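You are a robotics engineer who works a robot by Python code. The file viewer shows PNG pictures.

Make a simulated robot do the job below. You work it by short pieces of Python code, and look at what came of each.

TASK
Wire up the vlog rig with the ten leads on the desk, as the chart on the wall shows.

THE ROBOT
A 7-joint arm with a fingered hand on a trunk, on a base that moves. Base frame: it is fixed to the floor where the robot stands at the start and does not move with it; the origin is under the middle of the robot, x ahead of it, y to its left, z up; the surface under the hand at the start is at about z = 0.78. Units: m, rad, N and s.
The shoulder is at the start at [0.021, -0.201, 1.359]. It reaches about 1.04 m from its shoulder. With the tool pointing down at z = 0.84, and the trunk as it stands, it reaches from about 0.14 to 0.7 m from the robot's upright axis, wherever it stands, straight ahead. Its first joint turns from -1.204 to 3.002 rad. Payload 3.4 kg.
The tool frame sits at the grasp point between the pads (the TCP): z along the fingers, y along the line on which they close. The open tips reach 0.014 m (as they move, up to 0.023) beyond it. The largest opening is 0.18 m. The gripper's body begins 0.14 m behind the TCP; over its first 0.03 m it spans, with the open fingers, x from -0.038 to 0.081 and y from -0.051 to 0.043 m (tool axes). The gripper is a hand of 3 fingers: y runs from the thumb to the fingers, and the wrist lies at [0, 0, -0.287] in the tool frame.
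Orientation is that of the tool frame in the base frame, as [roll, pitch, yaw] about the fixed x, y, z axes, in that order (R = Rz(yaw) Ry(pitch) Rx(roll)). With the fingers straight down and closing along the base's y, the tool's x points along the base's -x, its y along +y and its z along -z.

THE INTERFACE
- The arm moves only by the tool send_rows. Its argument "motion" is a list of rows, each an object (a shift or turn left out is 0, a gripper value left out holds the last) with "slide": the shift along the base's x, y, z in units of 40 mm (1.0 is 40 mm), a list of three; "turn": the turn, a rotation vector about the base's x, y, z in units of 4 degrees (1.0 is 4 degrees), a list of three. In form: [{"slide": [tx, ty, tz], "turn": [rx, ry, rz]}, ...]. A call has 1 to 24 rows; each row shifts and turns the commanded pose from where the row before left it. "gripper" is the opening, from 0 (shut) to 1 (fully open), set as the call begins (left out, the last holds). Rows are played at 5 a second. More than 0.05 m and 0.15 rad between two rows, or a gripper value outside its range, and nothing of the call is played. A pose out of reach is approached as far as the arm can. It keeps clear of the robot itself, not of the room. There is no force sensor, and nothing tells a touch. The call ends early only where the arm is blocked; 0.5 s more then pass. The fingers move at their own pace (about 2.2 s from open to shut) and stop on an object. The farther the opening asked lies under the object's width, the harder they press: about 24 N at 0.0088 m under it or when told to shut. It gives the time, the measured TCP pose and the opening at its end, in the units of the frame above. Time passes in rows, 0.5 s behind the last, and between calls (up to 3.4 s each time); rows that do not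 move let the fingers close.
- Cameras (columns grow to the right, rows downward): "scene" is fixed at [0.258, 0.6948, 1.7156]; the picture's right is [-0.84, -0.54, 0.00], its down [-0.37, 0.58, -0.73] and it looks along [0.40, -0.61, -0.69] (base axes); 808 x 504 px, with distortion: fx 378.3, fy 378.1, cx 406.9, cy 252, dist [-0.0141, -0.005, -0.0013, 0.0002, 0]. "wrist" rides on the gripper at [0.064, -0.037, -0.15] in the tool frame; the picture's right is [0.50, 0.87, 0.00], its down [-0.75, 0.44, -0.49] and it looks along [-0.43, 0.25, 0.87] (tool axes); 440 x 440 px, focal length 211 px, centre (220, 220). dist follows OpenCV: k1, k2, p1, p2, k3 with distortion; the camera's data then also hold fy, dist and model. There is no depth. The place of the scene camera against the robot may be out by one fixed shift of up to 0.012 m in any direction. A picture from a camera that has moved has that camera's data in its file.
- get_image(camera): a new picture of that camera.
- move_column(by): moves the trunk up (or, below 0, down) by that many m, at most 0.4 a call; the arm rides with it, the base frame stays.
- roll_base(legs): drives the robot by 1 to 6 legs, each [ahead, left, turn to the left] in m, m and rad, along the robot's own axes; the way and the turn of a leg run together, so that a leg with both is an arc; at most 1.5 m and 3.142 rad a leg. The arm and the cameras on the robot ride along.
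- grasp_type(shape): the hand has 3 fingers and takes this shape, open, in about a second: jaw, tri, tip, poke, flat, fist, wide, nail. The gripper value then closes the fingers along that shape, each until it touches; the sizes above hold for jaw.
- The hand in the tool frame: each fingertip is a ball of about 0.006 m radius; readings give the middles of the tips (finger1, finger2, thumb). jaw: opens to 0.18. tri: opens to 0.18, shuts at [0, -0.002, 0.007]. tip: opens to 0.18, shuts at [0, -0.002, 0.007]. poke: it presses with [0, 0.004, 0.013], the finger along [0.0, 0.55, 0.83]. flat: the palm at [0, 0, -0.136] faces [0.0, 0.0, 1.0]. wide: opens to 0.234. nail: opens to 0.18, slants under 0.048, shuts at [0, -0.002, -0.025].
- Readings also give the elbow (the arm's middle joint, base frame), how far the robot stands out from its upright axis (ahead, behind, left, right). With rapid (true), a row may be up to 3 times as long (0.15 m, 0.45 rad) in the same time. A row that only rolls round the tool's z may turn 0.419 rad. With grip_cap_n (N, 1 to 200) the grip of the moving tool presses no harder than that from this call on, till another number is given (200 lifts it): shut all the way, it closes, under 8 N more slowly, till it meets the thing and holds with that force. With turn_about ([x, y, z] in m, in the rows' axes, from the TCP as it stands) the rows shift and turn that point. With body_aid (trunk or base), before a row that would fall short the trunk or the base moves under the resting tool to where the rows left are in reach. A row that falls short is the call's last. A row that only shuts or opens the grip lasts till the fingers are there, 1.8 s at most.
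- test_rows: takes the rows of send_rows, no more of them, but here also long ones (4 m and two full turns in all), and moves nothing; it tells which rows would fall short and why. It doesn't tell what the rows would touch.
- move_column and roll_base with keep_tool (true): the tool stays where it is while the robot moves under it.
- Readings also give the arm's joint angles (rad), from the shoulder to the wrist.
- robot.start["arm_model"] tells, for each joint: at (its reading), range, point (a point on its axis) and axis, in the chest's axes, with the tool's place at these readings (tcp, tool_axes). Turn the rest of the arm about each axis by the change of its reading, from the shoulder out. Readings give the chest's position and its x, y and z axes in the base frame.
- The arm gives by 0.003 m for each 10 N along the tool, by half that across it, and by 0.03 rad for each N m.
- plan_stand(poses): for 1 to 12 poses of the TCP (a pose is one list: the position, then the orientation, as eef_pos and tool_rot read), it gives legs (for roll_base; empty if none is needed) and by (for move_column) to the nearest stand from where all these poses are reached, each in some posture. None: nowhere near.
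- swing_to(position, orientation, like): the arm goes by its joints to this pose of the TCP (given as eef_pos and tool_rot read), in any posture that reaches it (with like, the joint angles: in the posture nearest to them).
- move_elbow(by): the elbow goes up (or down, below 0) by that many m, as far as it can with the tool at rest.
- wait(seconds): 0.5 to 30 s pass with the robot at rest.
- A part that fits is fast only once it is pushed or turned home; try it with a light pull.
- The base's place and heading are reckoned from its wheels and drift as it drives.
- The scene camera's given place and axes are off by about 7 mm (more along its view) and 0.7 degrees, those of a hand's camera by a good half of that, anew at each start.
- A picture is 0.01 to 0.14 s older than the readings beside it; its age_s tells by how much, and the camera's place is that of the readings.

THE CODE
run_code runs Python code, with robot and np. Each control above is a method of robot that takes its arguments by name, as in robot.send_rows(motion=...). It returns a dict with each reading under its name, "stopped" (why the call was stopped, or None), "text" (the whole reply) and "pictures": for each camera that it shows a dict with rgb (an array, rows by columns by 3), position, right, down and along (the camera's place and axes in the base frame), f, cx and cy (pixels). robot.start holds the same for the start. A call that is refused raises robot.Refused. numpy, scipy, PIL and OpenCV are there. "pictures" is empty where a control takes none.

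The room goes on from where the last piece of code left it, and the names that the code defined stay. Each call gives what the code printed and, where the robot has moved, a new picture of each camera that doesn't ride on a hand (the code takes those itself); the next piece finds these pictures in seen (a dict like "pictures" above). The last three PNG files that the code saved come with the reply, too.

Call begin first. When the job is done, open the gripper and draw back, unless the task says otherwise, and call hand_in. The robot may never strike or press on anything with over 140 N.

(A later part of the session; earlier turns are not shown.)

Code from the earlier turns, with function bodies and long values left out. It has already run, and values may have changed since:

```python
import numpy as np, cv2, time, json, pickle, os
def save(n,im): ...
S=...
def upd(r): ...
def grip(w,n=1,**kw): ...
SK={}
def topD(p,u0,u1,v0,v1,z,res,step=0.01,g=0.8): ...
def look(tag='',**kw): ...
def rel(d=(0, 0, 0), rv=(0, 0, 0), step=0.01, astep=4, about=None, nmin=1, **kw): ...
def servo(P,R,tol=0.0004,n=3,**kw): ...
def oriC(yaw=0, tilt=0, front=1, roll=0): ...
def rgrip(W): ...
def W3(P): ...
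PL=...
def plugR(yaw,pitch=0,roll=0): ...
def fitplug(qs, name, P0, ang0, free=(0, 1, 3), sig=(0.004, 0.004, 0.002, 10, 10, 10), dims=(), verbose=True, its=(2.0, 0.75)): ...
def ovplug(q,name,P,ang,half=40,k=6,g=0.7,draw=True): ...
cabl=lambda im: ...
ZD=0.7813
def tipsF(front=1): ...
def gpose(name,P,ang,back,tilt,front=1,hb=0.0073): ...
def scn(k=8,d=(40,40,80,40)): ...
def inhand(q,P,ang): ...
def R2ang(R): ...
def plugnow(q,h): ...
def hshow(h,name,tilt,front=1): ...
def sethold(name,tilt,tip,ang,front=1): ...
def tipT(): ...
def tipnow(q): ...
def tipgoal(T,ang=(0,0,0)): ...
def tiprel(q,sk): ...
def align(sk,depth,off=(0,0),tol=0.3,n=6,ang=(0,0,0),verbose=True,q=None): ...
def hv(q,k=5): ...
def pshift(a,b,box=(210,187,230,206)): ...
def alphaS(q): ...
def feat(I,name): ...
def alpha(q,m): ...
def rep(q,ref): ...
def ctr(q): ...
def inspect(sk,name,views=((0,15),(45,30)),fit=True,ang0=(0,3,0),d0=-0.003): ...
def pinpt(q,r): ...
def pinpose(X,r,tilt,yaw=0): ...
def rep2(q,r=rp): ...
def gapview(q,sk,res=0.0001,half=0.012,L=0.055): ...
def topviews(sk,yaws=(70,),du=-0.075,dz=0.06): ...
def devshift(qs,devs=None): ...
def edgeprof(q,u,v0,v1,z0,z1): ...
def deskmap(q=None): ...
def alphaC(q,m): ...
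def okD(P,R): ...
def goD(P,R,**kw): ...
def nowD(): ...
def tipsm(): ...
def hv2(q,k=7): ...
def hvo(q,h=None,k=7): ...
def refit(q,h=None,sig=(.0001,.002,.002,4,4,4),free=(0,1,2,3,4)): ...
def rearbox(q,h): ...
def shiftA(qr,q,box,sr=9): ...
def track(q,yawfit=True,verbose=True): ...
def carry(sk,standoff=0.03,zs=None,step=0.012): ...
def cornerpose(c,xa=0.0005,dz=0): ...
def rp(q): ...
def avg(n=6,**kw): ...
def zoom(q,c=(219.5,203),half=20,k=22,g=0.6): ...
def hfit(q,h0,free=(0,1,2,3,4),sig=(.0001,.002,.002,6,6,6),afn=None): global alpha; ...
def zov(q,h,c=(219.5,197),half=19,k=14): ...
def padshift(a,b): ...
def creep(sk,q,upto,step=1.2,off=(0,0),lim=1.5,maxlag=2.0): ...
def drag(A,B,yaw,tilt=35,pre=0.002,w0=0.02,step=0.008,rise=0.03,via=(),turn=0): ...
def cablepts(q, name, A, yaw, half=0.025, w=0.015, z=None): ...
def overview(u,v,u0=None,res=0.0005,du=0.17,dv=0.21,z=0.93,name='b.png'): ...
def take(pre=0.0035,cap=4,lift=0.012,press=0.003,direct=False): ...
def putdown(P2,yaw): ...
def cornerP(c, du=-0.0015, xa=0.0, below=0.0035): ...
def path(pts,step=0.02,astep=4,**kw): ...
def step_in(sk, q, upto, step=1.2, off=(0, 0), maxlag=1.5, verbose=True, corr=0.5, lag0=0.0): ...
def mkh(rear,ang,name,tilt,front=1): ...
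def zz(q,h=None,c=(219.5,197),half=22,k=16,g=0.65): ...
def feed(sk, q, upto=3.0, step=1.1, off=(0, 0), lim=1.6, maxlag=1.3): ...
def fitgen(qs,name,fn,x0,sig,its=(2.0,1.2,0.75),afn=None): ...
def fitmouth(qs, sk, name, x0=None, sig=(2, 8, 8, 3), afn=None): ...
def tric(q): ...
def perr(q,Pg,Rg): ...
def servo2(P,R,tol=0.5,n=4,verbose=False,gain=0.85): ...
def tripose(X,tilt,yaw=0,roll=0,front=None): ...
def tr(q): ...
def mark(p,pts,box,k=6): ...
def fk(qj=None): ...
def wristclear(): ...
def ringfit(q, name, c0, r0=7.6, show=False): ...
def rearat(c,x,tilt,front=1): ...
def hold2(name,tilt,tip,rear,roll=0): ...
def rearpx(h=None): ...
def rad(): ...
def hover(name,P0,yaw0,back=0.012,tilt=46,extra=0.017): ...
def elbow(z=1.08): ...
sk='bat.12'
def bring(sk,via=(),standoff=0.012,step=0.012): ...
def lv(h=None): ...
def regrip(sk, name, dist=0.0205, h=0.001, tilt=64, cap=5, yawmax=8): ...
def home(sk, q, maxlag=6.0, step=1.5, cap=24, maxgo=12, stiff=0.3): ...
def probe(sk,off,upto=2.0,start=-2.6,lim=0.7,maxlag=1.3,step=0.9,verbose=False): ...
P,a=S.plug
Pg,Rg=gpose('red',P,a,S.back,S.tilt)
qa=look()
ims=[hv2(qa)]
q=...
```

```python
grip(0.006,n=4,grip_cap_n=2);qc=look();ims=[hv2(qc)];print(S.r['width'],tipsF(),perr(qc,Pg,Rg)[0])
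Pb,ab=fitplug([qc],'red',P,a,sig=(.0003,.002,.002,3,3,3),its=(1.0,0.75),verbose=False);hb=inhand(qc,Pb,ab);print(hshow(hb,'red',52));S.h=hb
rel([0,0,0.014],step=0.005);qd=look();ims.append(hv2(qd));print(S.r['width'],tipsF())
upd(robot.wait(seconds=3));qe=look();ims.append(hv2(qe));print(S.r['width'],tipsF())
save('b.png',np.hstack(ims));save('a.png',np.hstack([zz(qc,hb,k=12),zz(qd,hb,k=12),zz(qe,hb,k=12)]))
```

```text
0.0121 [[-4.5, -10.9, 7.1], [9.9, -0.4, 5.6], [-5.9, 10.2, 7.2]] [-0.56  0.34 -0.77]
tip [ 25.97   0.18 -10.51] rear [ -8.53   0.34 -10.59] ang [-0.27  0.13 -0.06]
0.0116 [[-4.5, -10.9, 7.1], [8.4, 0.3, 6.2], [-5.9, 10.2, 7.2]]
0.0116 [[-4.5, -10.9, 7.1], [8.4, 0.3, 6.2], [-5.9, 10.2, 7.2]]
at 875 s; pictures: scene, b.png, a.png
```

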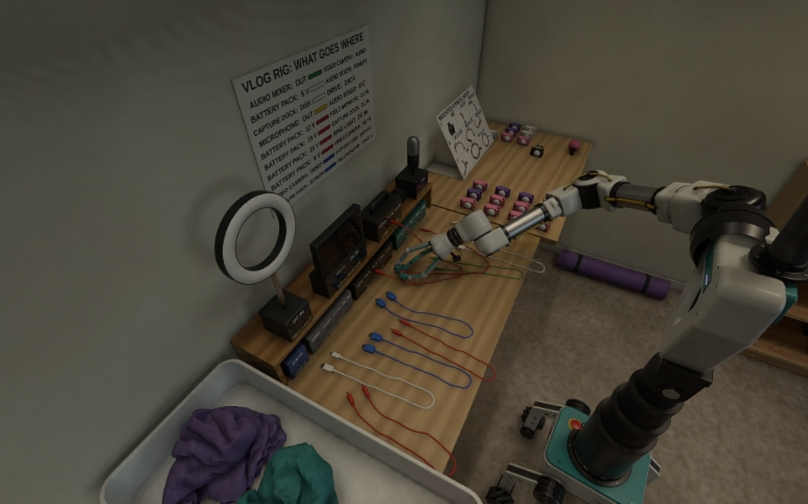

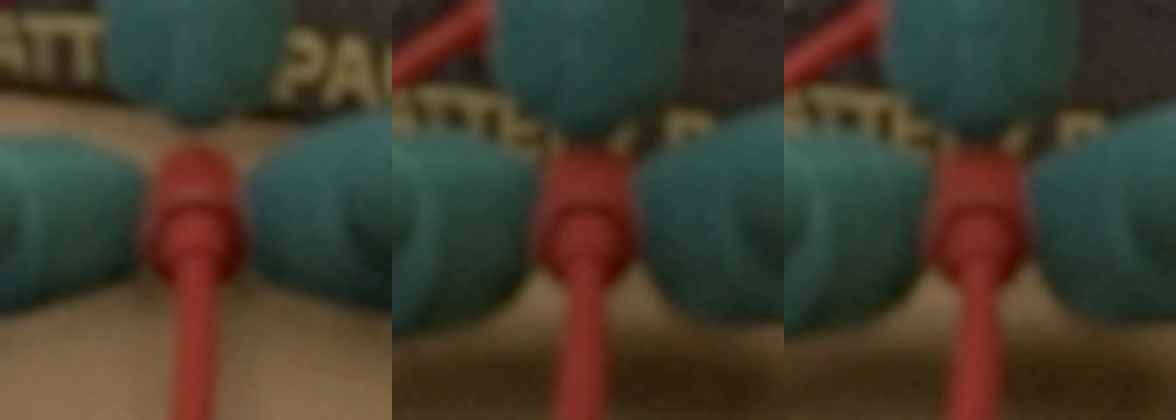

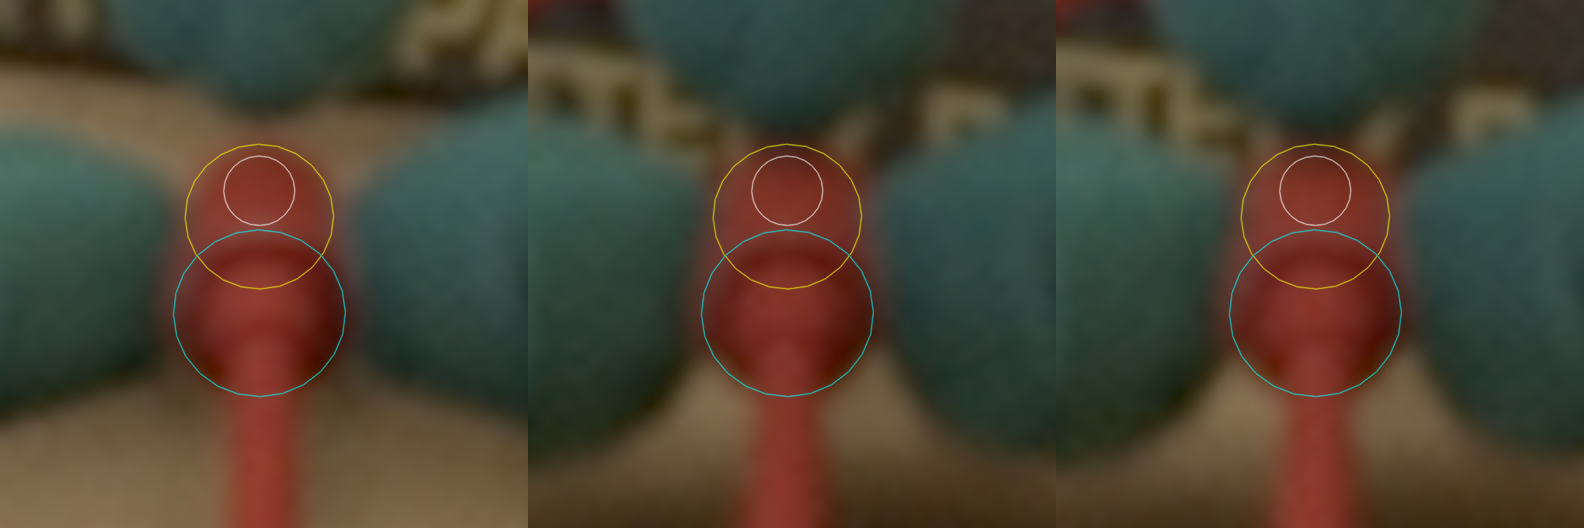

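```python
P,R=nowD();ql=qe;hl=S.h
qv=bring(sk,via=[(P+[0,0,0.008],R)])
print(shiftA(ql,qv,rearbox(ql,hl),7))
save('a.png',np.hstack([zz(qv,k=18),zz(qv,S.h,k=18)]))
```

```text
at [array([-12.7 ,   0.36,   1.04]), array([ 0.01, -0.16,  0.05])] [[-4.5, -10.9, 7.1], [8.4, 0.3, 6.2], [-5.9, 10.2, 7.2]] 0.0116
[-1.0608 -1.0032  0.9207]
at 877 s; pictures: scene, a.png
```

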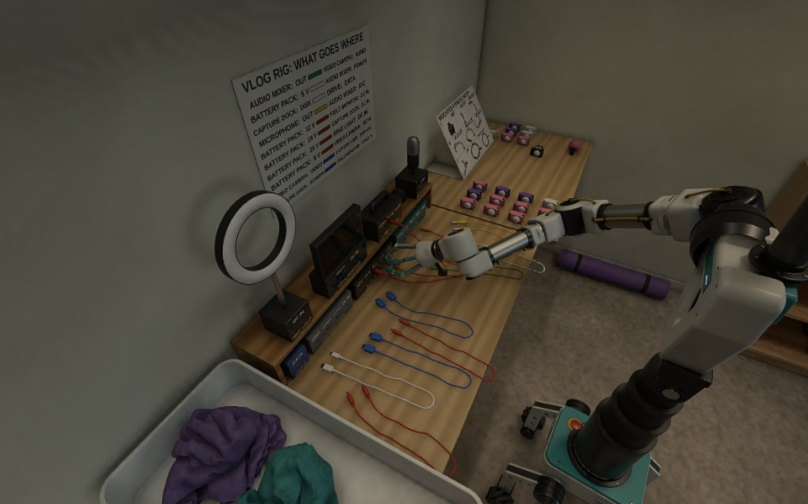

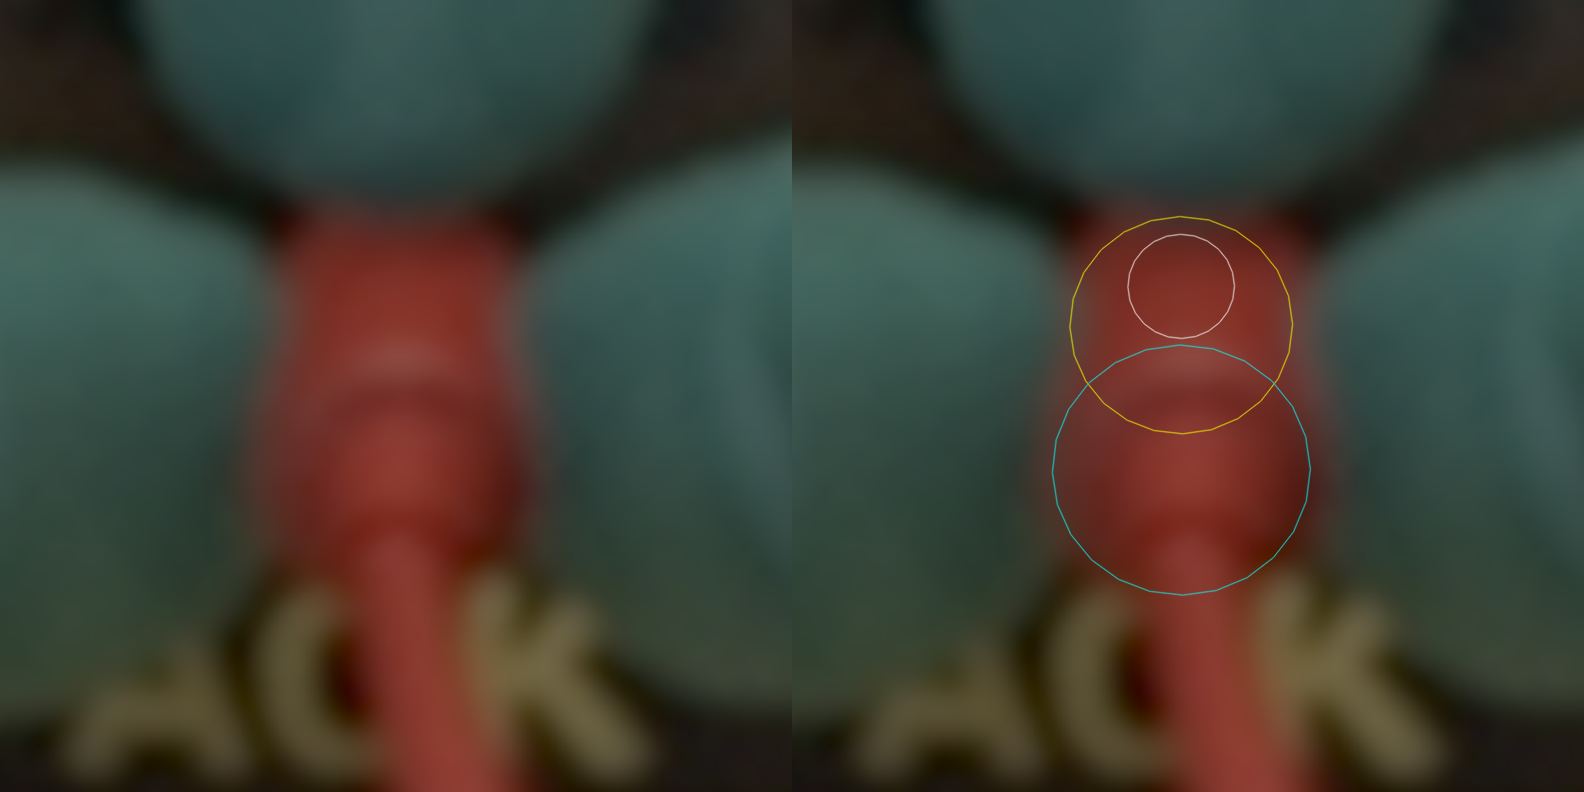

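```python
def lum(q):
    Y=q['rgb'].astype(np.float32)@np.array([0.299,0.587,0.114],np.float32);p=dict(q);p['rgb']=np.repeat((Y*2.2).clip(0,255)[...,None],3,2);return p
save('a.png',np.hstack([zz(lum(ql),S.h,k=18,g=1),zz(lum(qv),S.h,k=18,g=1)]))
Y=qv['rgb'].astype(float)@[0.299,0.587,0.114]
print(qv['rgb'].dtype)
np.set_printoptions(linewidth=220)
print(Y[212:198:-1,231:208:-1].round().astype(int))
print((qv['rgb'][...,0].astype(float)-Y)[212:198:-1,231:208:-1].round().astype(int))
```

```text
uint8
[[12 18 22 23 25 27 29 32 35 36 36 37 36 36 33 32 30 27 25 24 23 22 18]
 [ 8 12 18 20 23 26 29 31 32 32 33 33 31 31 30 29 27 27 25 23 20 18 14]
 [ 7  8 11 16 19 23 28 28 29 29 29 28 27 26 26 26 25 25 23 19 15 13 11]
 [ 7  6  6  9 12 17 23 24 24 24 24 24 23 23 23 22 21 20 16 12 10  9 10]
 [10  7  6  6  5  8 14 20 23 24 22 22 21 21 21 21 17 13  9  7  7  8 10]
 [26 20 14  8  5  5 10 19 25 26 25 23 24 23 22 20 15  9  6  5  7 10 16]
 [41 37 30 21 12  8 15 23 28 28 27 27 26 25 24 21 19 15  9  7 13 22 30]
 [49 46 42 35 23 19 23 29 30 31 30 30 31 29 28 27 26 23 18 17 25 34 41]
 [49 48 45 42 34 30 30 32 33 33 35 36 37 36 35 34 33 31 28 31 37 41 44]
 [48 45 44 42 39 37 35 35 35 37 39 41 41 40 40 38 37 36 36 38 40 42 43]
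 [46 43 42 41 39 39 38 37 37 40 41 43 43 42 41 39 38 39 40 39 39 41 41]
 [42 40 40 38 38 38 38 36 38 41 43 45 45 44 43 39 38 40 41 38 36 37 38]
 [39 37 36 35 35 37 37 37 39 43 46 50 51 49 45 41 38 40 41 36 34 35 35]
 [36 35 34 33 34 36 36 37 40 45 50 54 55 52 48 42 38 37 39 36 33 33 34]]
[[ -2  -6  -8 -10 -11 -12 -12 -13 -14 -14 -13 -14 -14 -14 -13 -12 -11 -10  -9  -9  -8  -7  -4]
 [ -1  -2  -5  -7  -9 -10 -11 -12 -12 -12 -12 -12 -12 -12 -12 -11  -9  -9  -8  -7  -5  -4  -1]
 [  1   0  -2  -4  -5  -7  -9 -10 -11 -10 -11 -11 -10 -10 -10  -9  -7  -7  -6  -4  -2   0   0]
 [  0   0   0  -2  -3  -4  -5  -5  -5  -6  -7  -8  -7  -7  -7  -5  -4  -3  -2  -2   0   0   1]
 [ -3  -2  -2  -2   0   0   2   3   4   2   1  -1  -1   0   0   1   2   1   1   1   0   0  -2]
 [ -9  -6  -5  -2   0   5  10  14  15  15  13  11  10  10  12  11  11   8   5   2   0  -2  -4]
 [-13 -12  -9  -6   0   9  18  24  27  28  26  24  24  23  24  23  21  16  10   3  -2  -6  -9]
 [-16 -15 -13  -9   0  11  24  32  36  36  37  36  36  36  35  34  31  25  14   4  -4  -9 -12]
 [-18 -17 -15 -11  -2  12  27  36  41  43  43  44  44  44  43  42  38  30  16   3  -7 -11 -14]
 [-18 -17 -15 -12  -3  11  26  38  43  46  48  48  49  50  48  46  41  31  17   2  -8 -13 -16]
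 [-17 -16 -15 -13  -4  10  25  38  45  48  50  51  52  52  51  48  42  31  15   0  -9 -14 -15]
 [-16 -15 -15 -12  -4   9  25  39  46  49  51  51  52  52  51  50  43  30  14  -1  -9 -13 -14]
 [-14 -14 -13 -10  -2  12  28  39  47  49  50  50  51  51  51  49  43  31  14   0  -9 -13 -14]
 [-13 -13 -12  -8   2  16  31  41  46  47  46  46  46  47  48  48  42  33  17   3  -7 -12 -13]]
at 877 s; pictures: a.png
```

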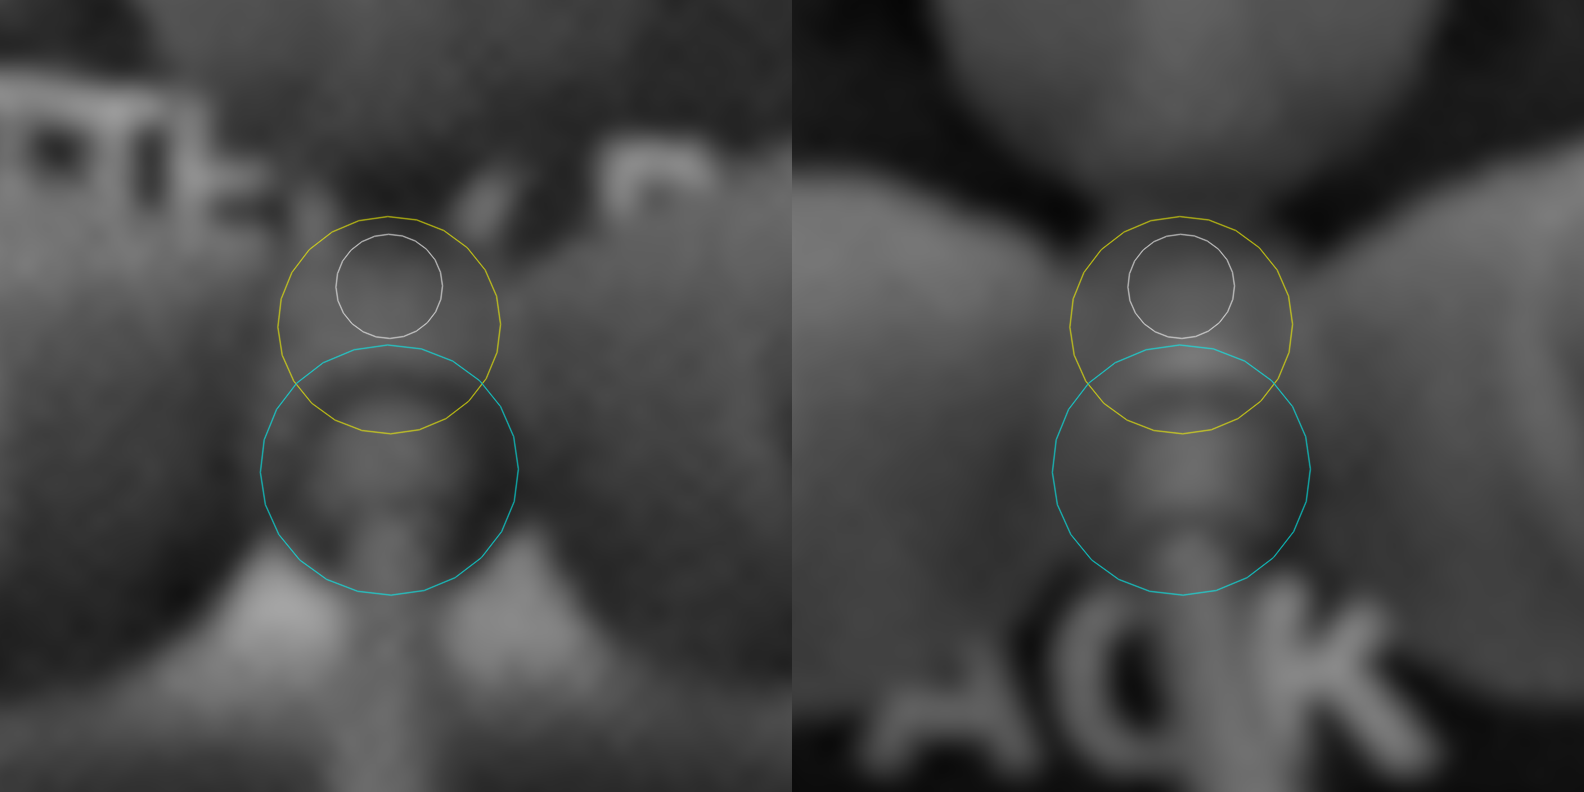

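```python
hold2('red',52,(25.9,-0.1,-7.4),(-8.5,-0.2,-11.2));ang=tiprel(qv,sk)[1];print(ang)
q=align(sk,-3,tol=0.4,n=3,q=qv,ang=(0,ang[1],0))
qv2=avg(6)
q=feed(sk,q,3.0,step=1.0,lim=1.5,maxlag=1.6)
save('a.png',np.hstack([zz(lum(qv2),S.h,k=14,g=1),zz(lum(q),S.h,k=14,g=1)]));print(tipsF())
```

```text
[0.433  6.0159 0.1057]
  al 0 [-12.75   0.07   4.16] [0.43 6.02 0.11] 16
  al 1 [-2.45  0.15  0.48] [0.44 6.14 0.07] 15
  al 2 [-2.04  0.05  0.05] [0.46 6.12 0.07] 16
   fd [-2.2  -0.59 -0.06] lag 1.17 shift [-0.05 -0.03  0.99] 0.0116 16
   fd [-0.54 -0.34 -0.64] lag 0.50 shift [-0.07 -0.03  0.99] 0.0116 16
   fd [0.88 0.03 0.07] lag 0.08 shift [-0.08 -0.13  0.99] 0.0116 16
   fd [0.78 0.02 0.15] lag 1.18 shift [-0.08 -1.21  0.99] 0.0116 16
   fd [ 0.9  -0.14 -0.42] lag 2.07 shift [-0.26 -1.74  0.97] 0.0116 15
   stop
[[-4.5, -10.9, 7.1], [8.4, 0.3, 6.2], [-5.9, 10.2, 7.2]]
at 881 s; pictures: scene, a.png
```

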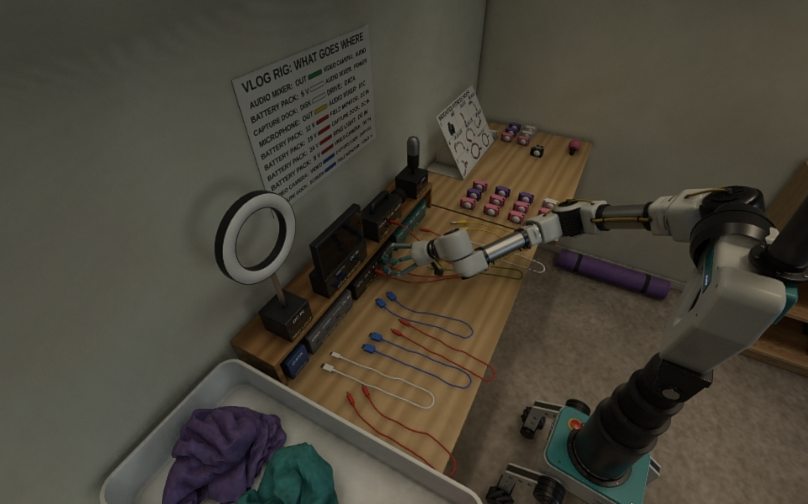

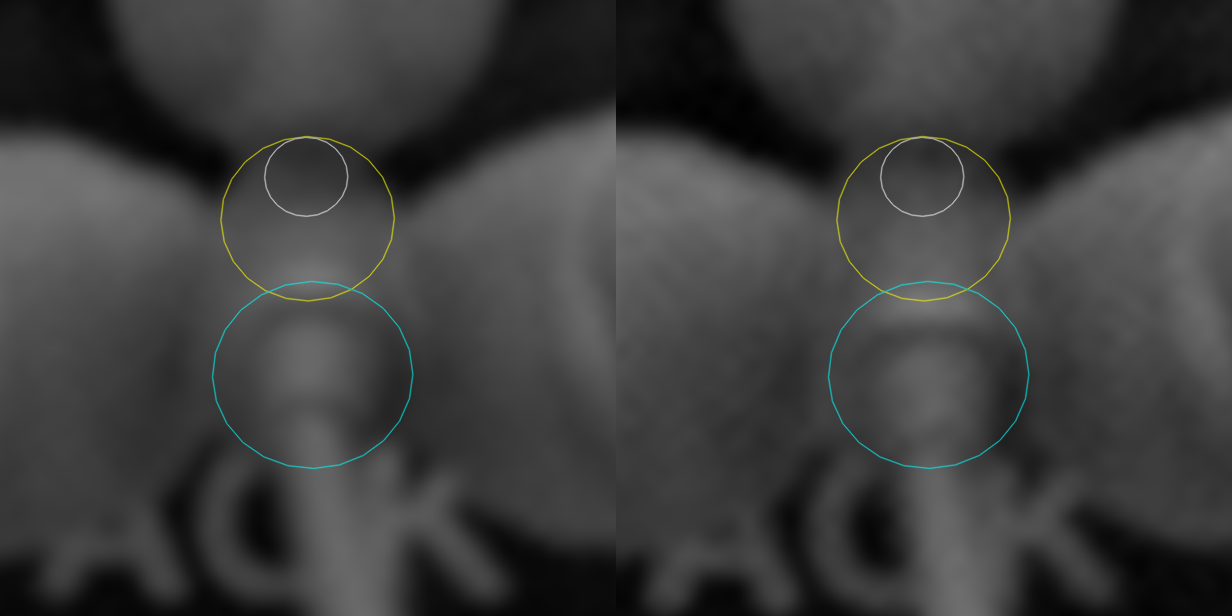

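```python
ref=S.fq[0];box=rearbox(ref,S.h);ims=[]
for d in ([-0.8,0,2.0],[0.3,0,2.0],[1.0,0,0.6],[1.0,0,0.0]):
    rel(np.array(d)/1000);q=look();print(tiprel(q,sk)[0].round(2),shiftA(ref,q,box,7).round(2),S.r['width'],tipsF());ims.append(zz(lum(q),S.h,k=9,g=1))
save('a.png',np.hstack(ims))
```

```text
[ 1.28 -0.17  1.87] [-0.28 -0.1   0.98] 0.0116 [[-4.5, -10.9, 7.1], [8.4, 0.3, 6.2], [-5.9, 10.2, 7.2]]
[ 1.55 -0.36  3.66] [-0.38  0.87  0.95] 0.0116 [[-4.5, -10.9, 7.1], [8.4, 0.3, 6.2], [-5.9, 10.2, 7.2]]
[ 2.73 -0.82  4.81] [-1.46  0.64  0.88] 0.0116 [[-4.5, -10.9, 7.1], [8.4, 0.3, 6.2], [-5.9, 10.2, 7.2]]
[ 3.83 -0.27  4.6 ] [-0.91  0.5   0.92] 0.0116 [[-4.5, -10.9, 7.1], [8.4, 0.3, 6.2], [-5.9, 10.2, 7.2]]
at 884 s; pictures: scene, a.png
```

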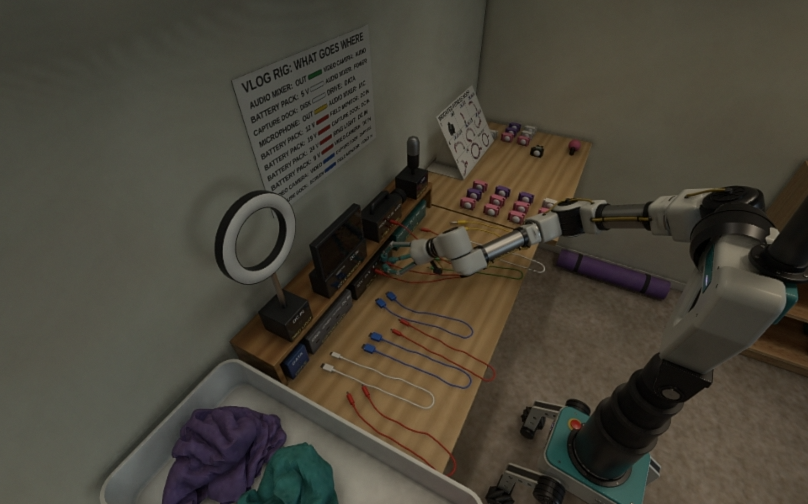

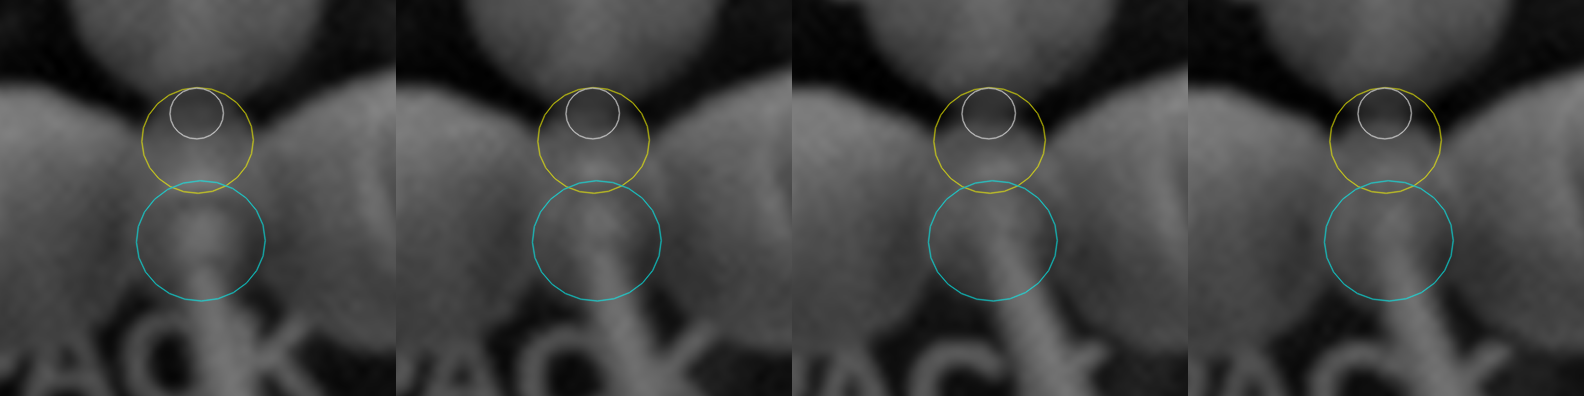

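```python
rel([0.0006,0,0]);q=look();print(tiprel(q,sk)[0].round(2),shiftA(ref,q,box,7).round(2));ims=[hv2(q)]
grip(0.018,n=3,grip_cap_n=2);q=look();ims.append(hv2(q));S.front=1;tr(q)
P,a=fitmouth([q],sk,'red',(5.5,3,10,0),sig=(1.0,8,8,1))
ims.append(cv2.resize(np.ascontiguousarray(ovplug(q,'red',P,a,28,7)[::-1,::-1]),(420,420)))
save('a.png',np.hstack(ims))
```

```text
[ 3.98 -0.28  4.63] [-0.64  0.72  0.92]
  c [-16.   -0.1   8. ] [ 0.3 -0.1  0.1] [[-7.9, -13.6, 7.9], [15.6, -0.4, 6.4], [-7.4, 12.9, 7.4]] 0.0183 16
 mouth gap/yaw/pitch/roll [ 6.   29.45 34.09 -0.16] rms 0.198
at 885 s; pictures: scene, a.png
```

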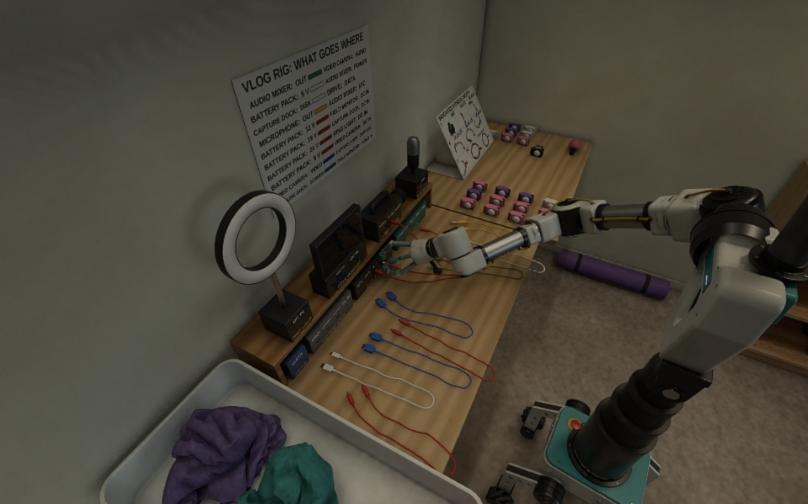

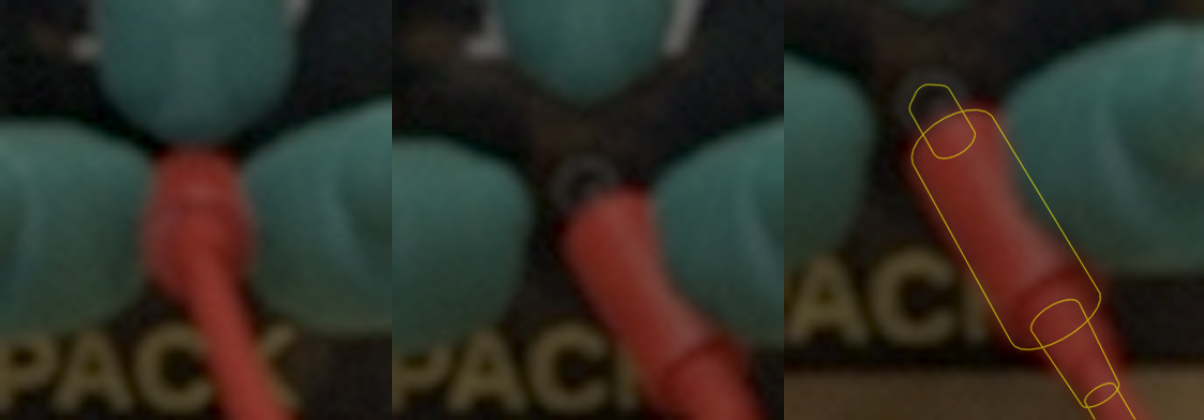

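```python
rel([-0.008,-0.004,0.0]);grip(0.028,n=2);q=look()
P,a=fitmouth([q],sk,'red',S.mx,sig=(1.5,8,8,1));ims=[hv2(q)]
X=SK[sk]-plugR(*a)[:,0]*0.024+[0,0,0.004];print((X-SK[sk])*1000)
S.tilt=58;Pg,Rg=tripose(X,58,18);goD(Pg,Rg,step=0.005,astep=3);q=servo2(Pg,Rg,tol=0.8,n=1);tr(q);ims.append(hv2(q))
grip(0.004,n=6,grip_cap_n=2);q=look();tr(q);ims.append(hv2(q))
save('a.png',np.hstack(ims))
```

```text
mouth gap/yaw/pitch/roll [ 7.52 25.09 26.44 -1.06] rms 0.184
[-19.4619  -9.1144  -6.6846]
  c [-19.5  -9.5  -5.8] [17.9  0.3 -0.1] [[-10.5, -17.3, 8.0], [20.9, 0.6, 7.1], [-10.6, 16.7, 6.7]] 0.0286 17
  c [-19.3  -9.6  -5.9] [17.9  0.3 -0.1] [[-5.3, -11.4, 8.0], [13.8, 0.5, 7.5], [-5.3, 10.4, 6.4]] 0.0112 17
at 891 s; pictures: scene, a.png
```

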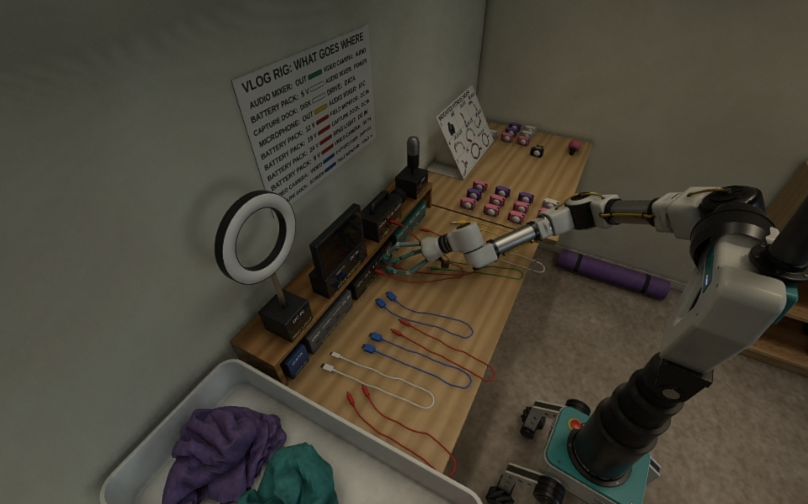

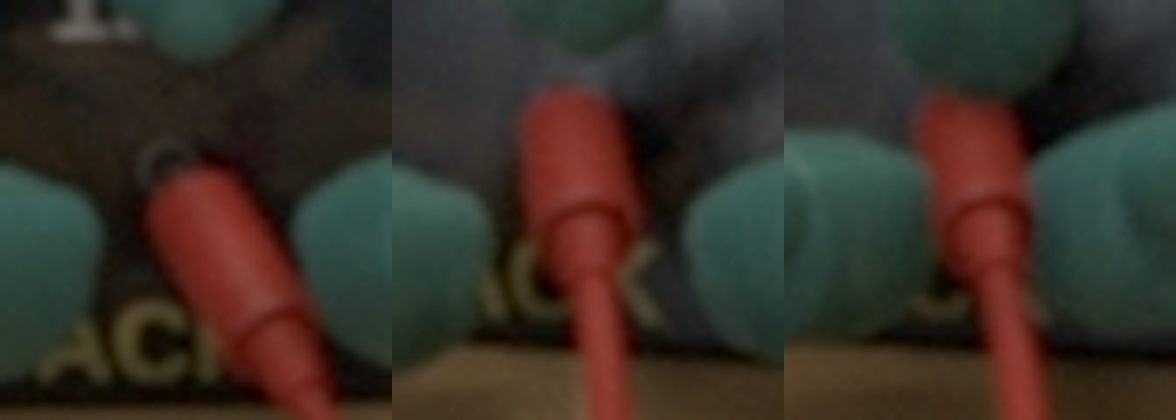

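```python
ims=[]
for k in range(3):
    c=(tric(q)-SK[sk])*1000;d=(np.array([-21.5,-1,4.0])-c)/(3-k);rel(d/1000,(0,0,-5));q=look();tr(q);ims.append(hv2(q))
rel([-0.018,0,0.004],step=0.006);q=look();tr(q);ims.append(hv2(q))
save('a.png',np.hstack(ims))
qv=avg(6);save('b.png',np.hstack([zz(qv,k=14),zz(lum(qv),k=14,g=1)]))
```

```text
c [-20.2  -6.9  -3.1] [13.2  0.1  0.1] [[-6.3, -10.1, 8.6], [12.8, 0.8, 7.0], [-5.3, 10.4, 6.4]] 0.0112 15
  c [-21.2  -4.7   1. ] [ 8.2  0.  -0. ] [[-6.3, -10.1, 8.6], [11.1, -0.5, 5.6], [-5.3, 10.4, 6.4]] 0.011 17
  c [-21.4  -1.5   4. ] [ 3.1 -0.  -0.3] [[-4.7, -10.8, 7.9], [11.1, -0.5, 5.6], [-5.3, 10.4, 6.4]] 0.0109 16
  c [-38.8  -1.3   7.7] [ 3.1 -0.1 -0.2] [[-4.7, -10.8, 7.9], [11.1, -0.5, 5.6], [-5.3, 10.4, 6.4]] 0.0104 18
at 895 s; pictures: scene, a.png, b.png
```

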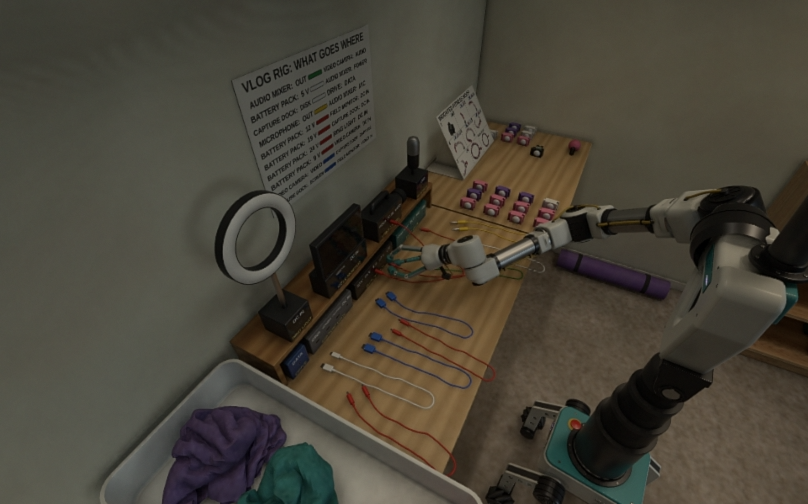

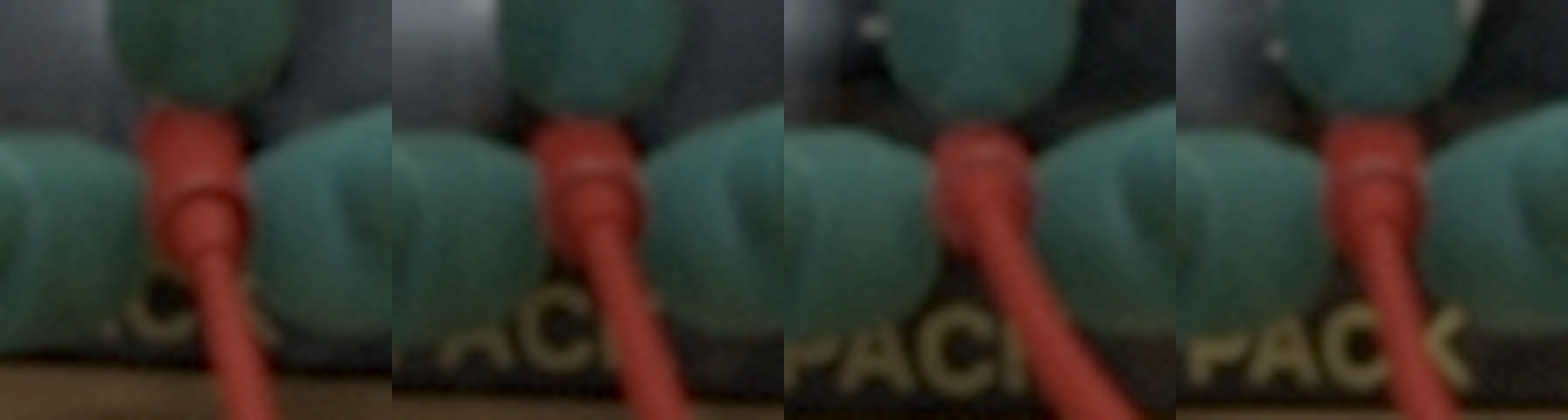

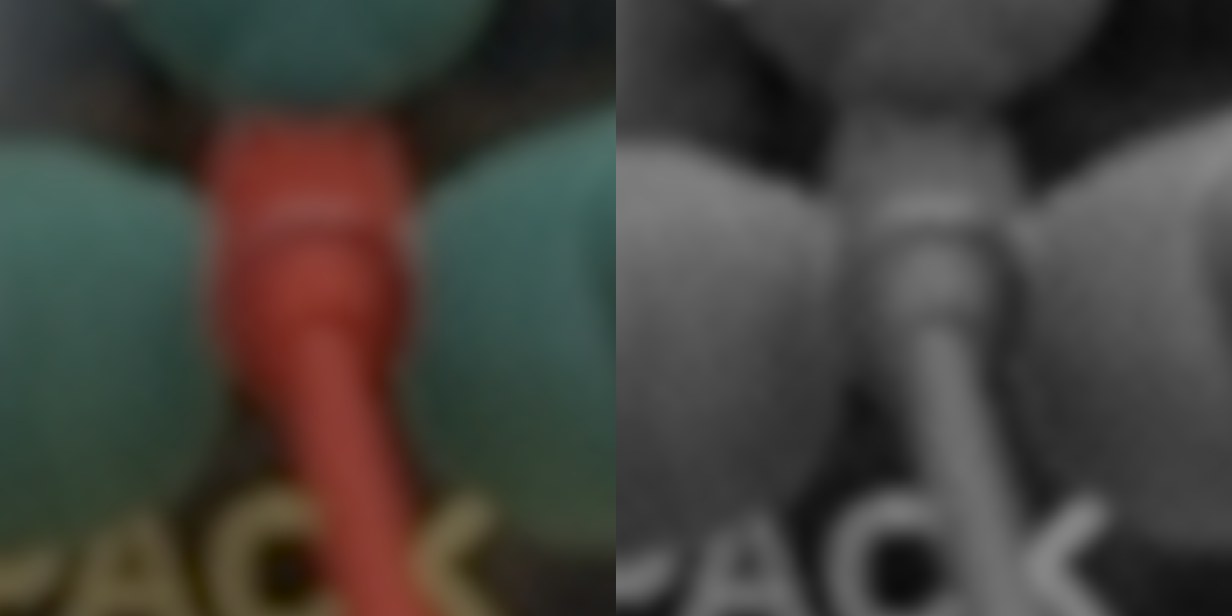

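```python
SHU,SHZ=0.841,0.8963
def ledgeP(v,name,tilt=55):
    Rr=PL[name]['H']/2*1000+6;t=np.radians(tilt);th=np.pi/2-t;phi=np.pi/2-2*np.arctan(0.578/np.cos(th));r=Rr*np.cos(phi)/0.866
    lowf=7*np.sin(t)-r/2*np.cos(t);topu=-7*np.cos(t)+r*np.sin(t)
    return np.array([SHU-0.007-lowf/1000,v,SHZ+(PL[name]['H']/2*1000+Rr-0.2-topu)/1000]),oriC(0,tilt,1),r
Pl,Rl,r=ledgeP(-0.05,'red');print(Pl,r);S.tilt=55
def lr(q): print('  L',perr(q,Pl,Rl)[0],tipsF(),S.r['width'],q['n'])
P,R=nowD();assert okD(Pl,Rl)
path([(P+[-0.004,0.01,0.04],R),(np.array([0.797,-0.05,Pl[2]+0.012]),Rl),(Pl+[-0.002,0,0.010],Rl)],step=0.015)
q=servo2(Pl+[0,0,0.007],Rl,tol=0.6,n=2);lr(q);ims=[hv2(q)]
for d in (0.004,0.003,0.0025):
    rel([0,0,-d]);q=look();lr(q);ims.append(hv2(q))
save('a.png',np.hstack(ims))
```

```text
[ 0.8319 -0.05    0.9069] 12.511102738652353
  L [0.27 0.65 7.33] [[-6.6, -10.5, 8.3], [10.8, -1.3, 6.3], [-5.3, 10.4, 6.4]] 0.0104 23
  L [-0.27  0.35  4.25] [[-6.6, -10.5, 8.3], [10.8, -1.3, 6.3], [-5.3, 10.4, 6.4]] 0.0104 22
  L [0.14 0.49 1.1 ] [[-6.6, -10.5, 8.3], [10.8, -1.3, 6.3], [-5.3, 10.4, 6.4]] 0.0104 22
  L [-0.44  0.67  0.08] [[-5.7, -10.9, 8.1], [11.9, -0.5, 6.0], [-5.3, 10.4, 6.4]] 0.0105 22
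at 901 s; pictures: scene, a.png
```

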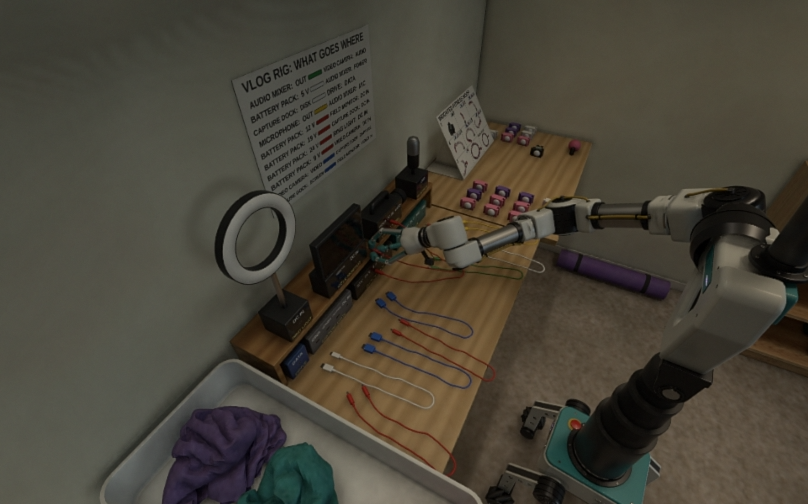

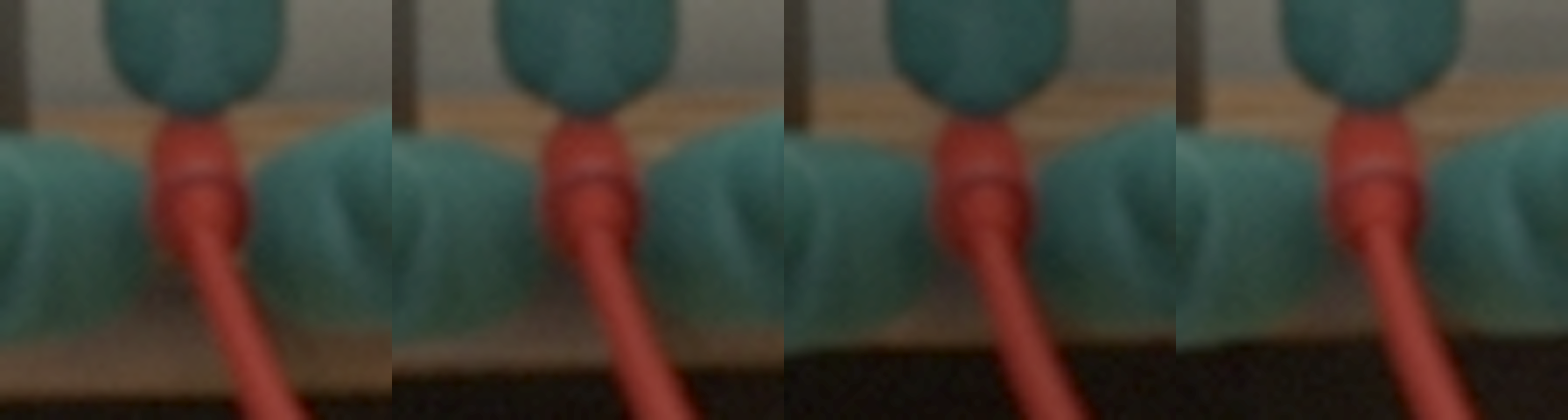

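```python
ims=[]
rel([-0.0007,0,-0.0006]);q=look();lr(q);ims.append(hv2(q))
grip(0.0155,n=3,grip_cap_n=3);q=look();lr(q);ims.append(hv2(q))
grip(0.0,n=5,grip_cap_n=5);q=look();lr(q);ims.append(hv2(q))
rel([0,0,0.010],step=0.004);q=look();lr(q);ims.append(hv2(q))
save('a.png',np.hstack(ims))
```

```text
L [-0.81  0.86 -0.18] [[-4.4, -11.2, 7.6], [11.9, -0.5, 6.0], [-5.3, 10.4, 6.4]] 0.0105 22
  L [-0.59  0.81 -2.36] [[-5.3, -12.1, 8.3], [14.4, 0.5, 6.9], [-7.5, 12.0, 8.2]] 0.0144 22
  L [-0.4   0.72 -2.59] [[-3.9, -7.9, 6.5], [14.4, 0.5, 6.9], [-5.7, 8.3, 6.5]] 0.0126 22
  L [0.33 0.69 6.84] [[-4.0, -7.2, 6.5], [14.4, 0.5, 6.9], [-5.2, 8.6, 6.7]] 0.0129 23
at 905 s; pictures: scene, a.png
```

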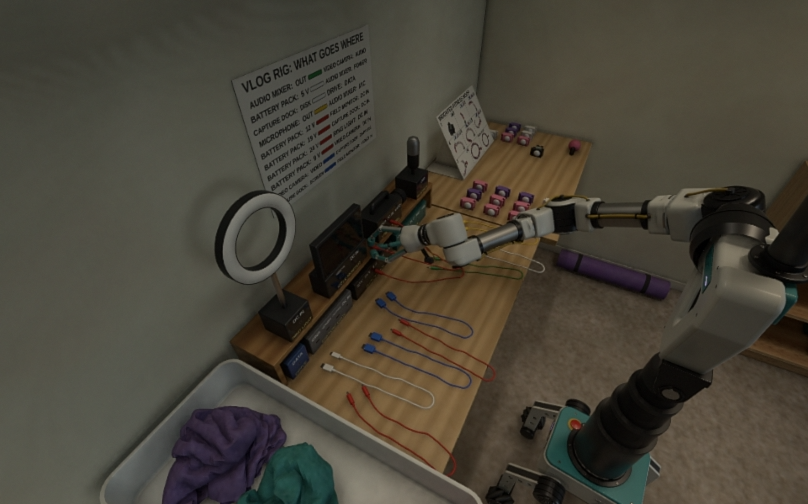

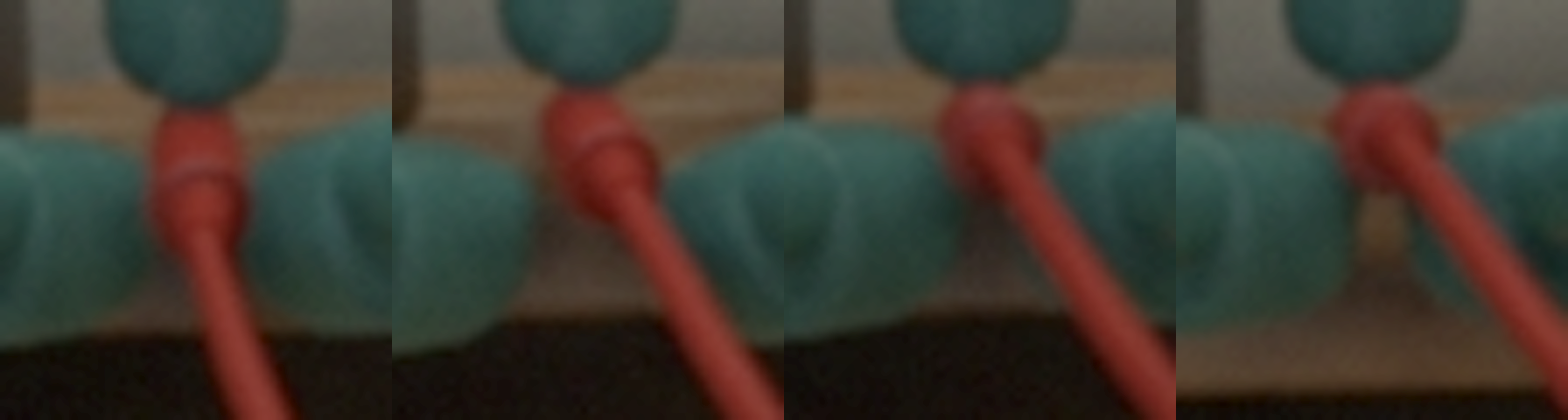

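```python
rel([-0.004,0,0.022],(0,-9,0),step=0.008,astep=3);S.tilt=64
qv1=avg(6);print(tipsF(),S.r['width'])
grip(0.0,n=3,grip_cap_n=12);upd(robot.wait(seconds=1));qv2=avg(6);print(tipsF(),S.r['width'])
C=(219.5,203)
save('a.png',np.vstack([np.hstack([zz(x,c=C,k=13),zz(lum(x),c=C,k=13,g=1.3)]) for x in (qv1,qv2)]))
```

```text
[[-4.0, -7.2, 6.5], [14.4, 0.5, 6.9], [-5.2, 8.6, 6.7]] 0.013
[[-3.8, -5.9, 5.7], [13.0, 0.8, 6.6], [-4.2, 7.4, 5.2]] 0.0115
at 908 s; pictures: scene, a.png
```

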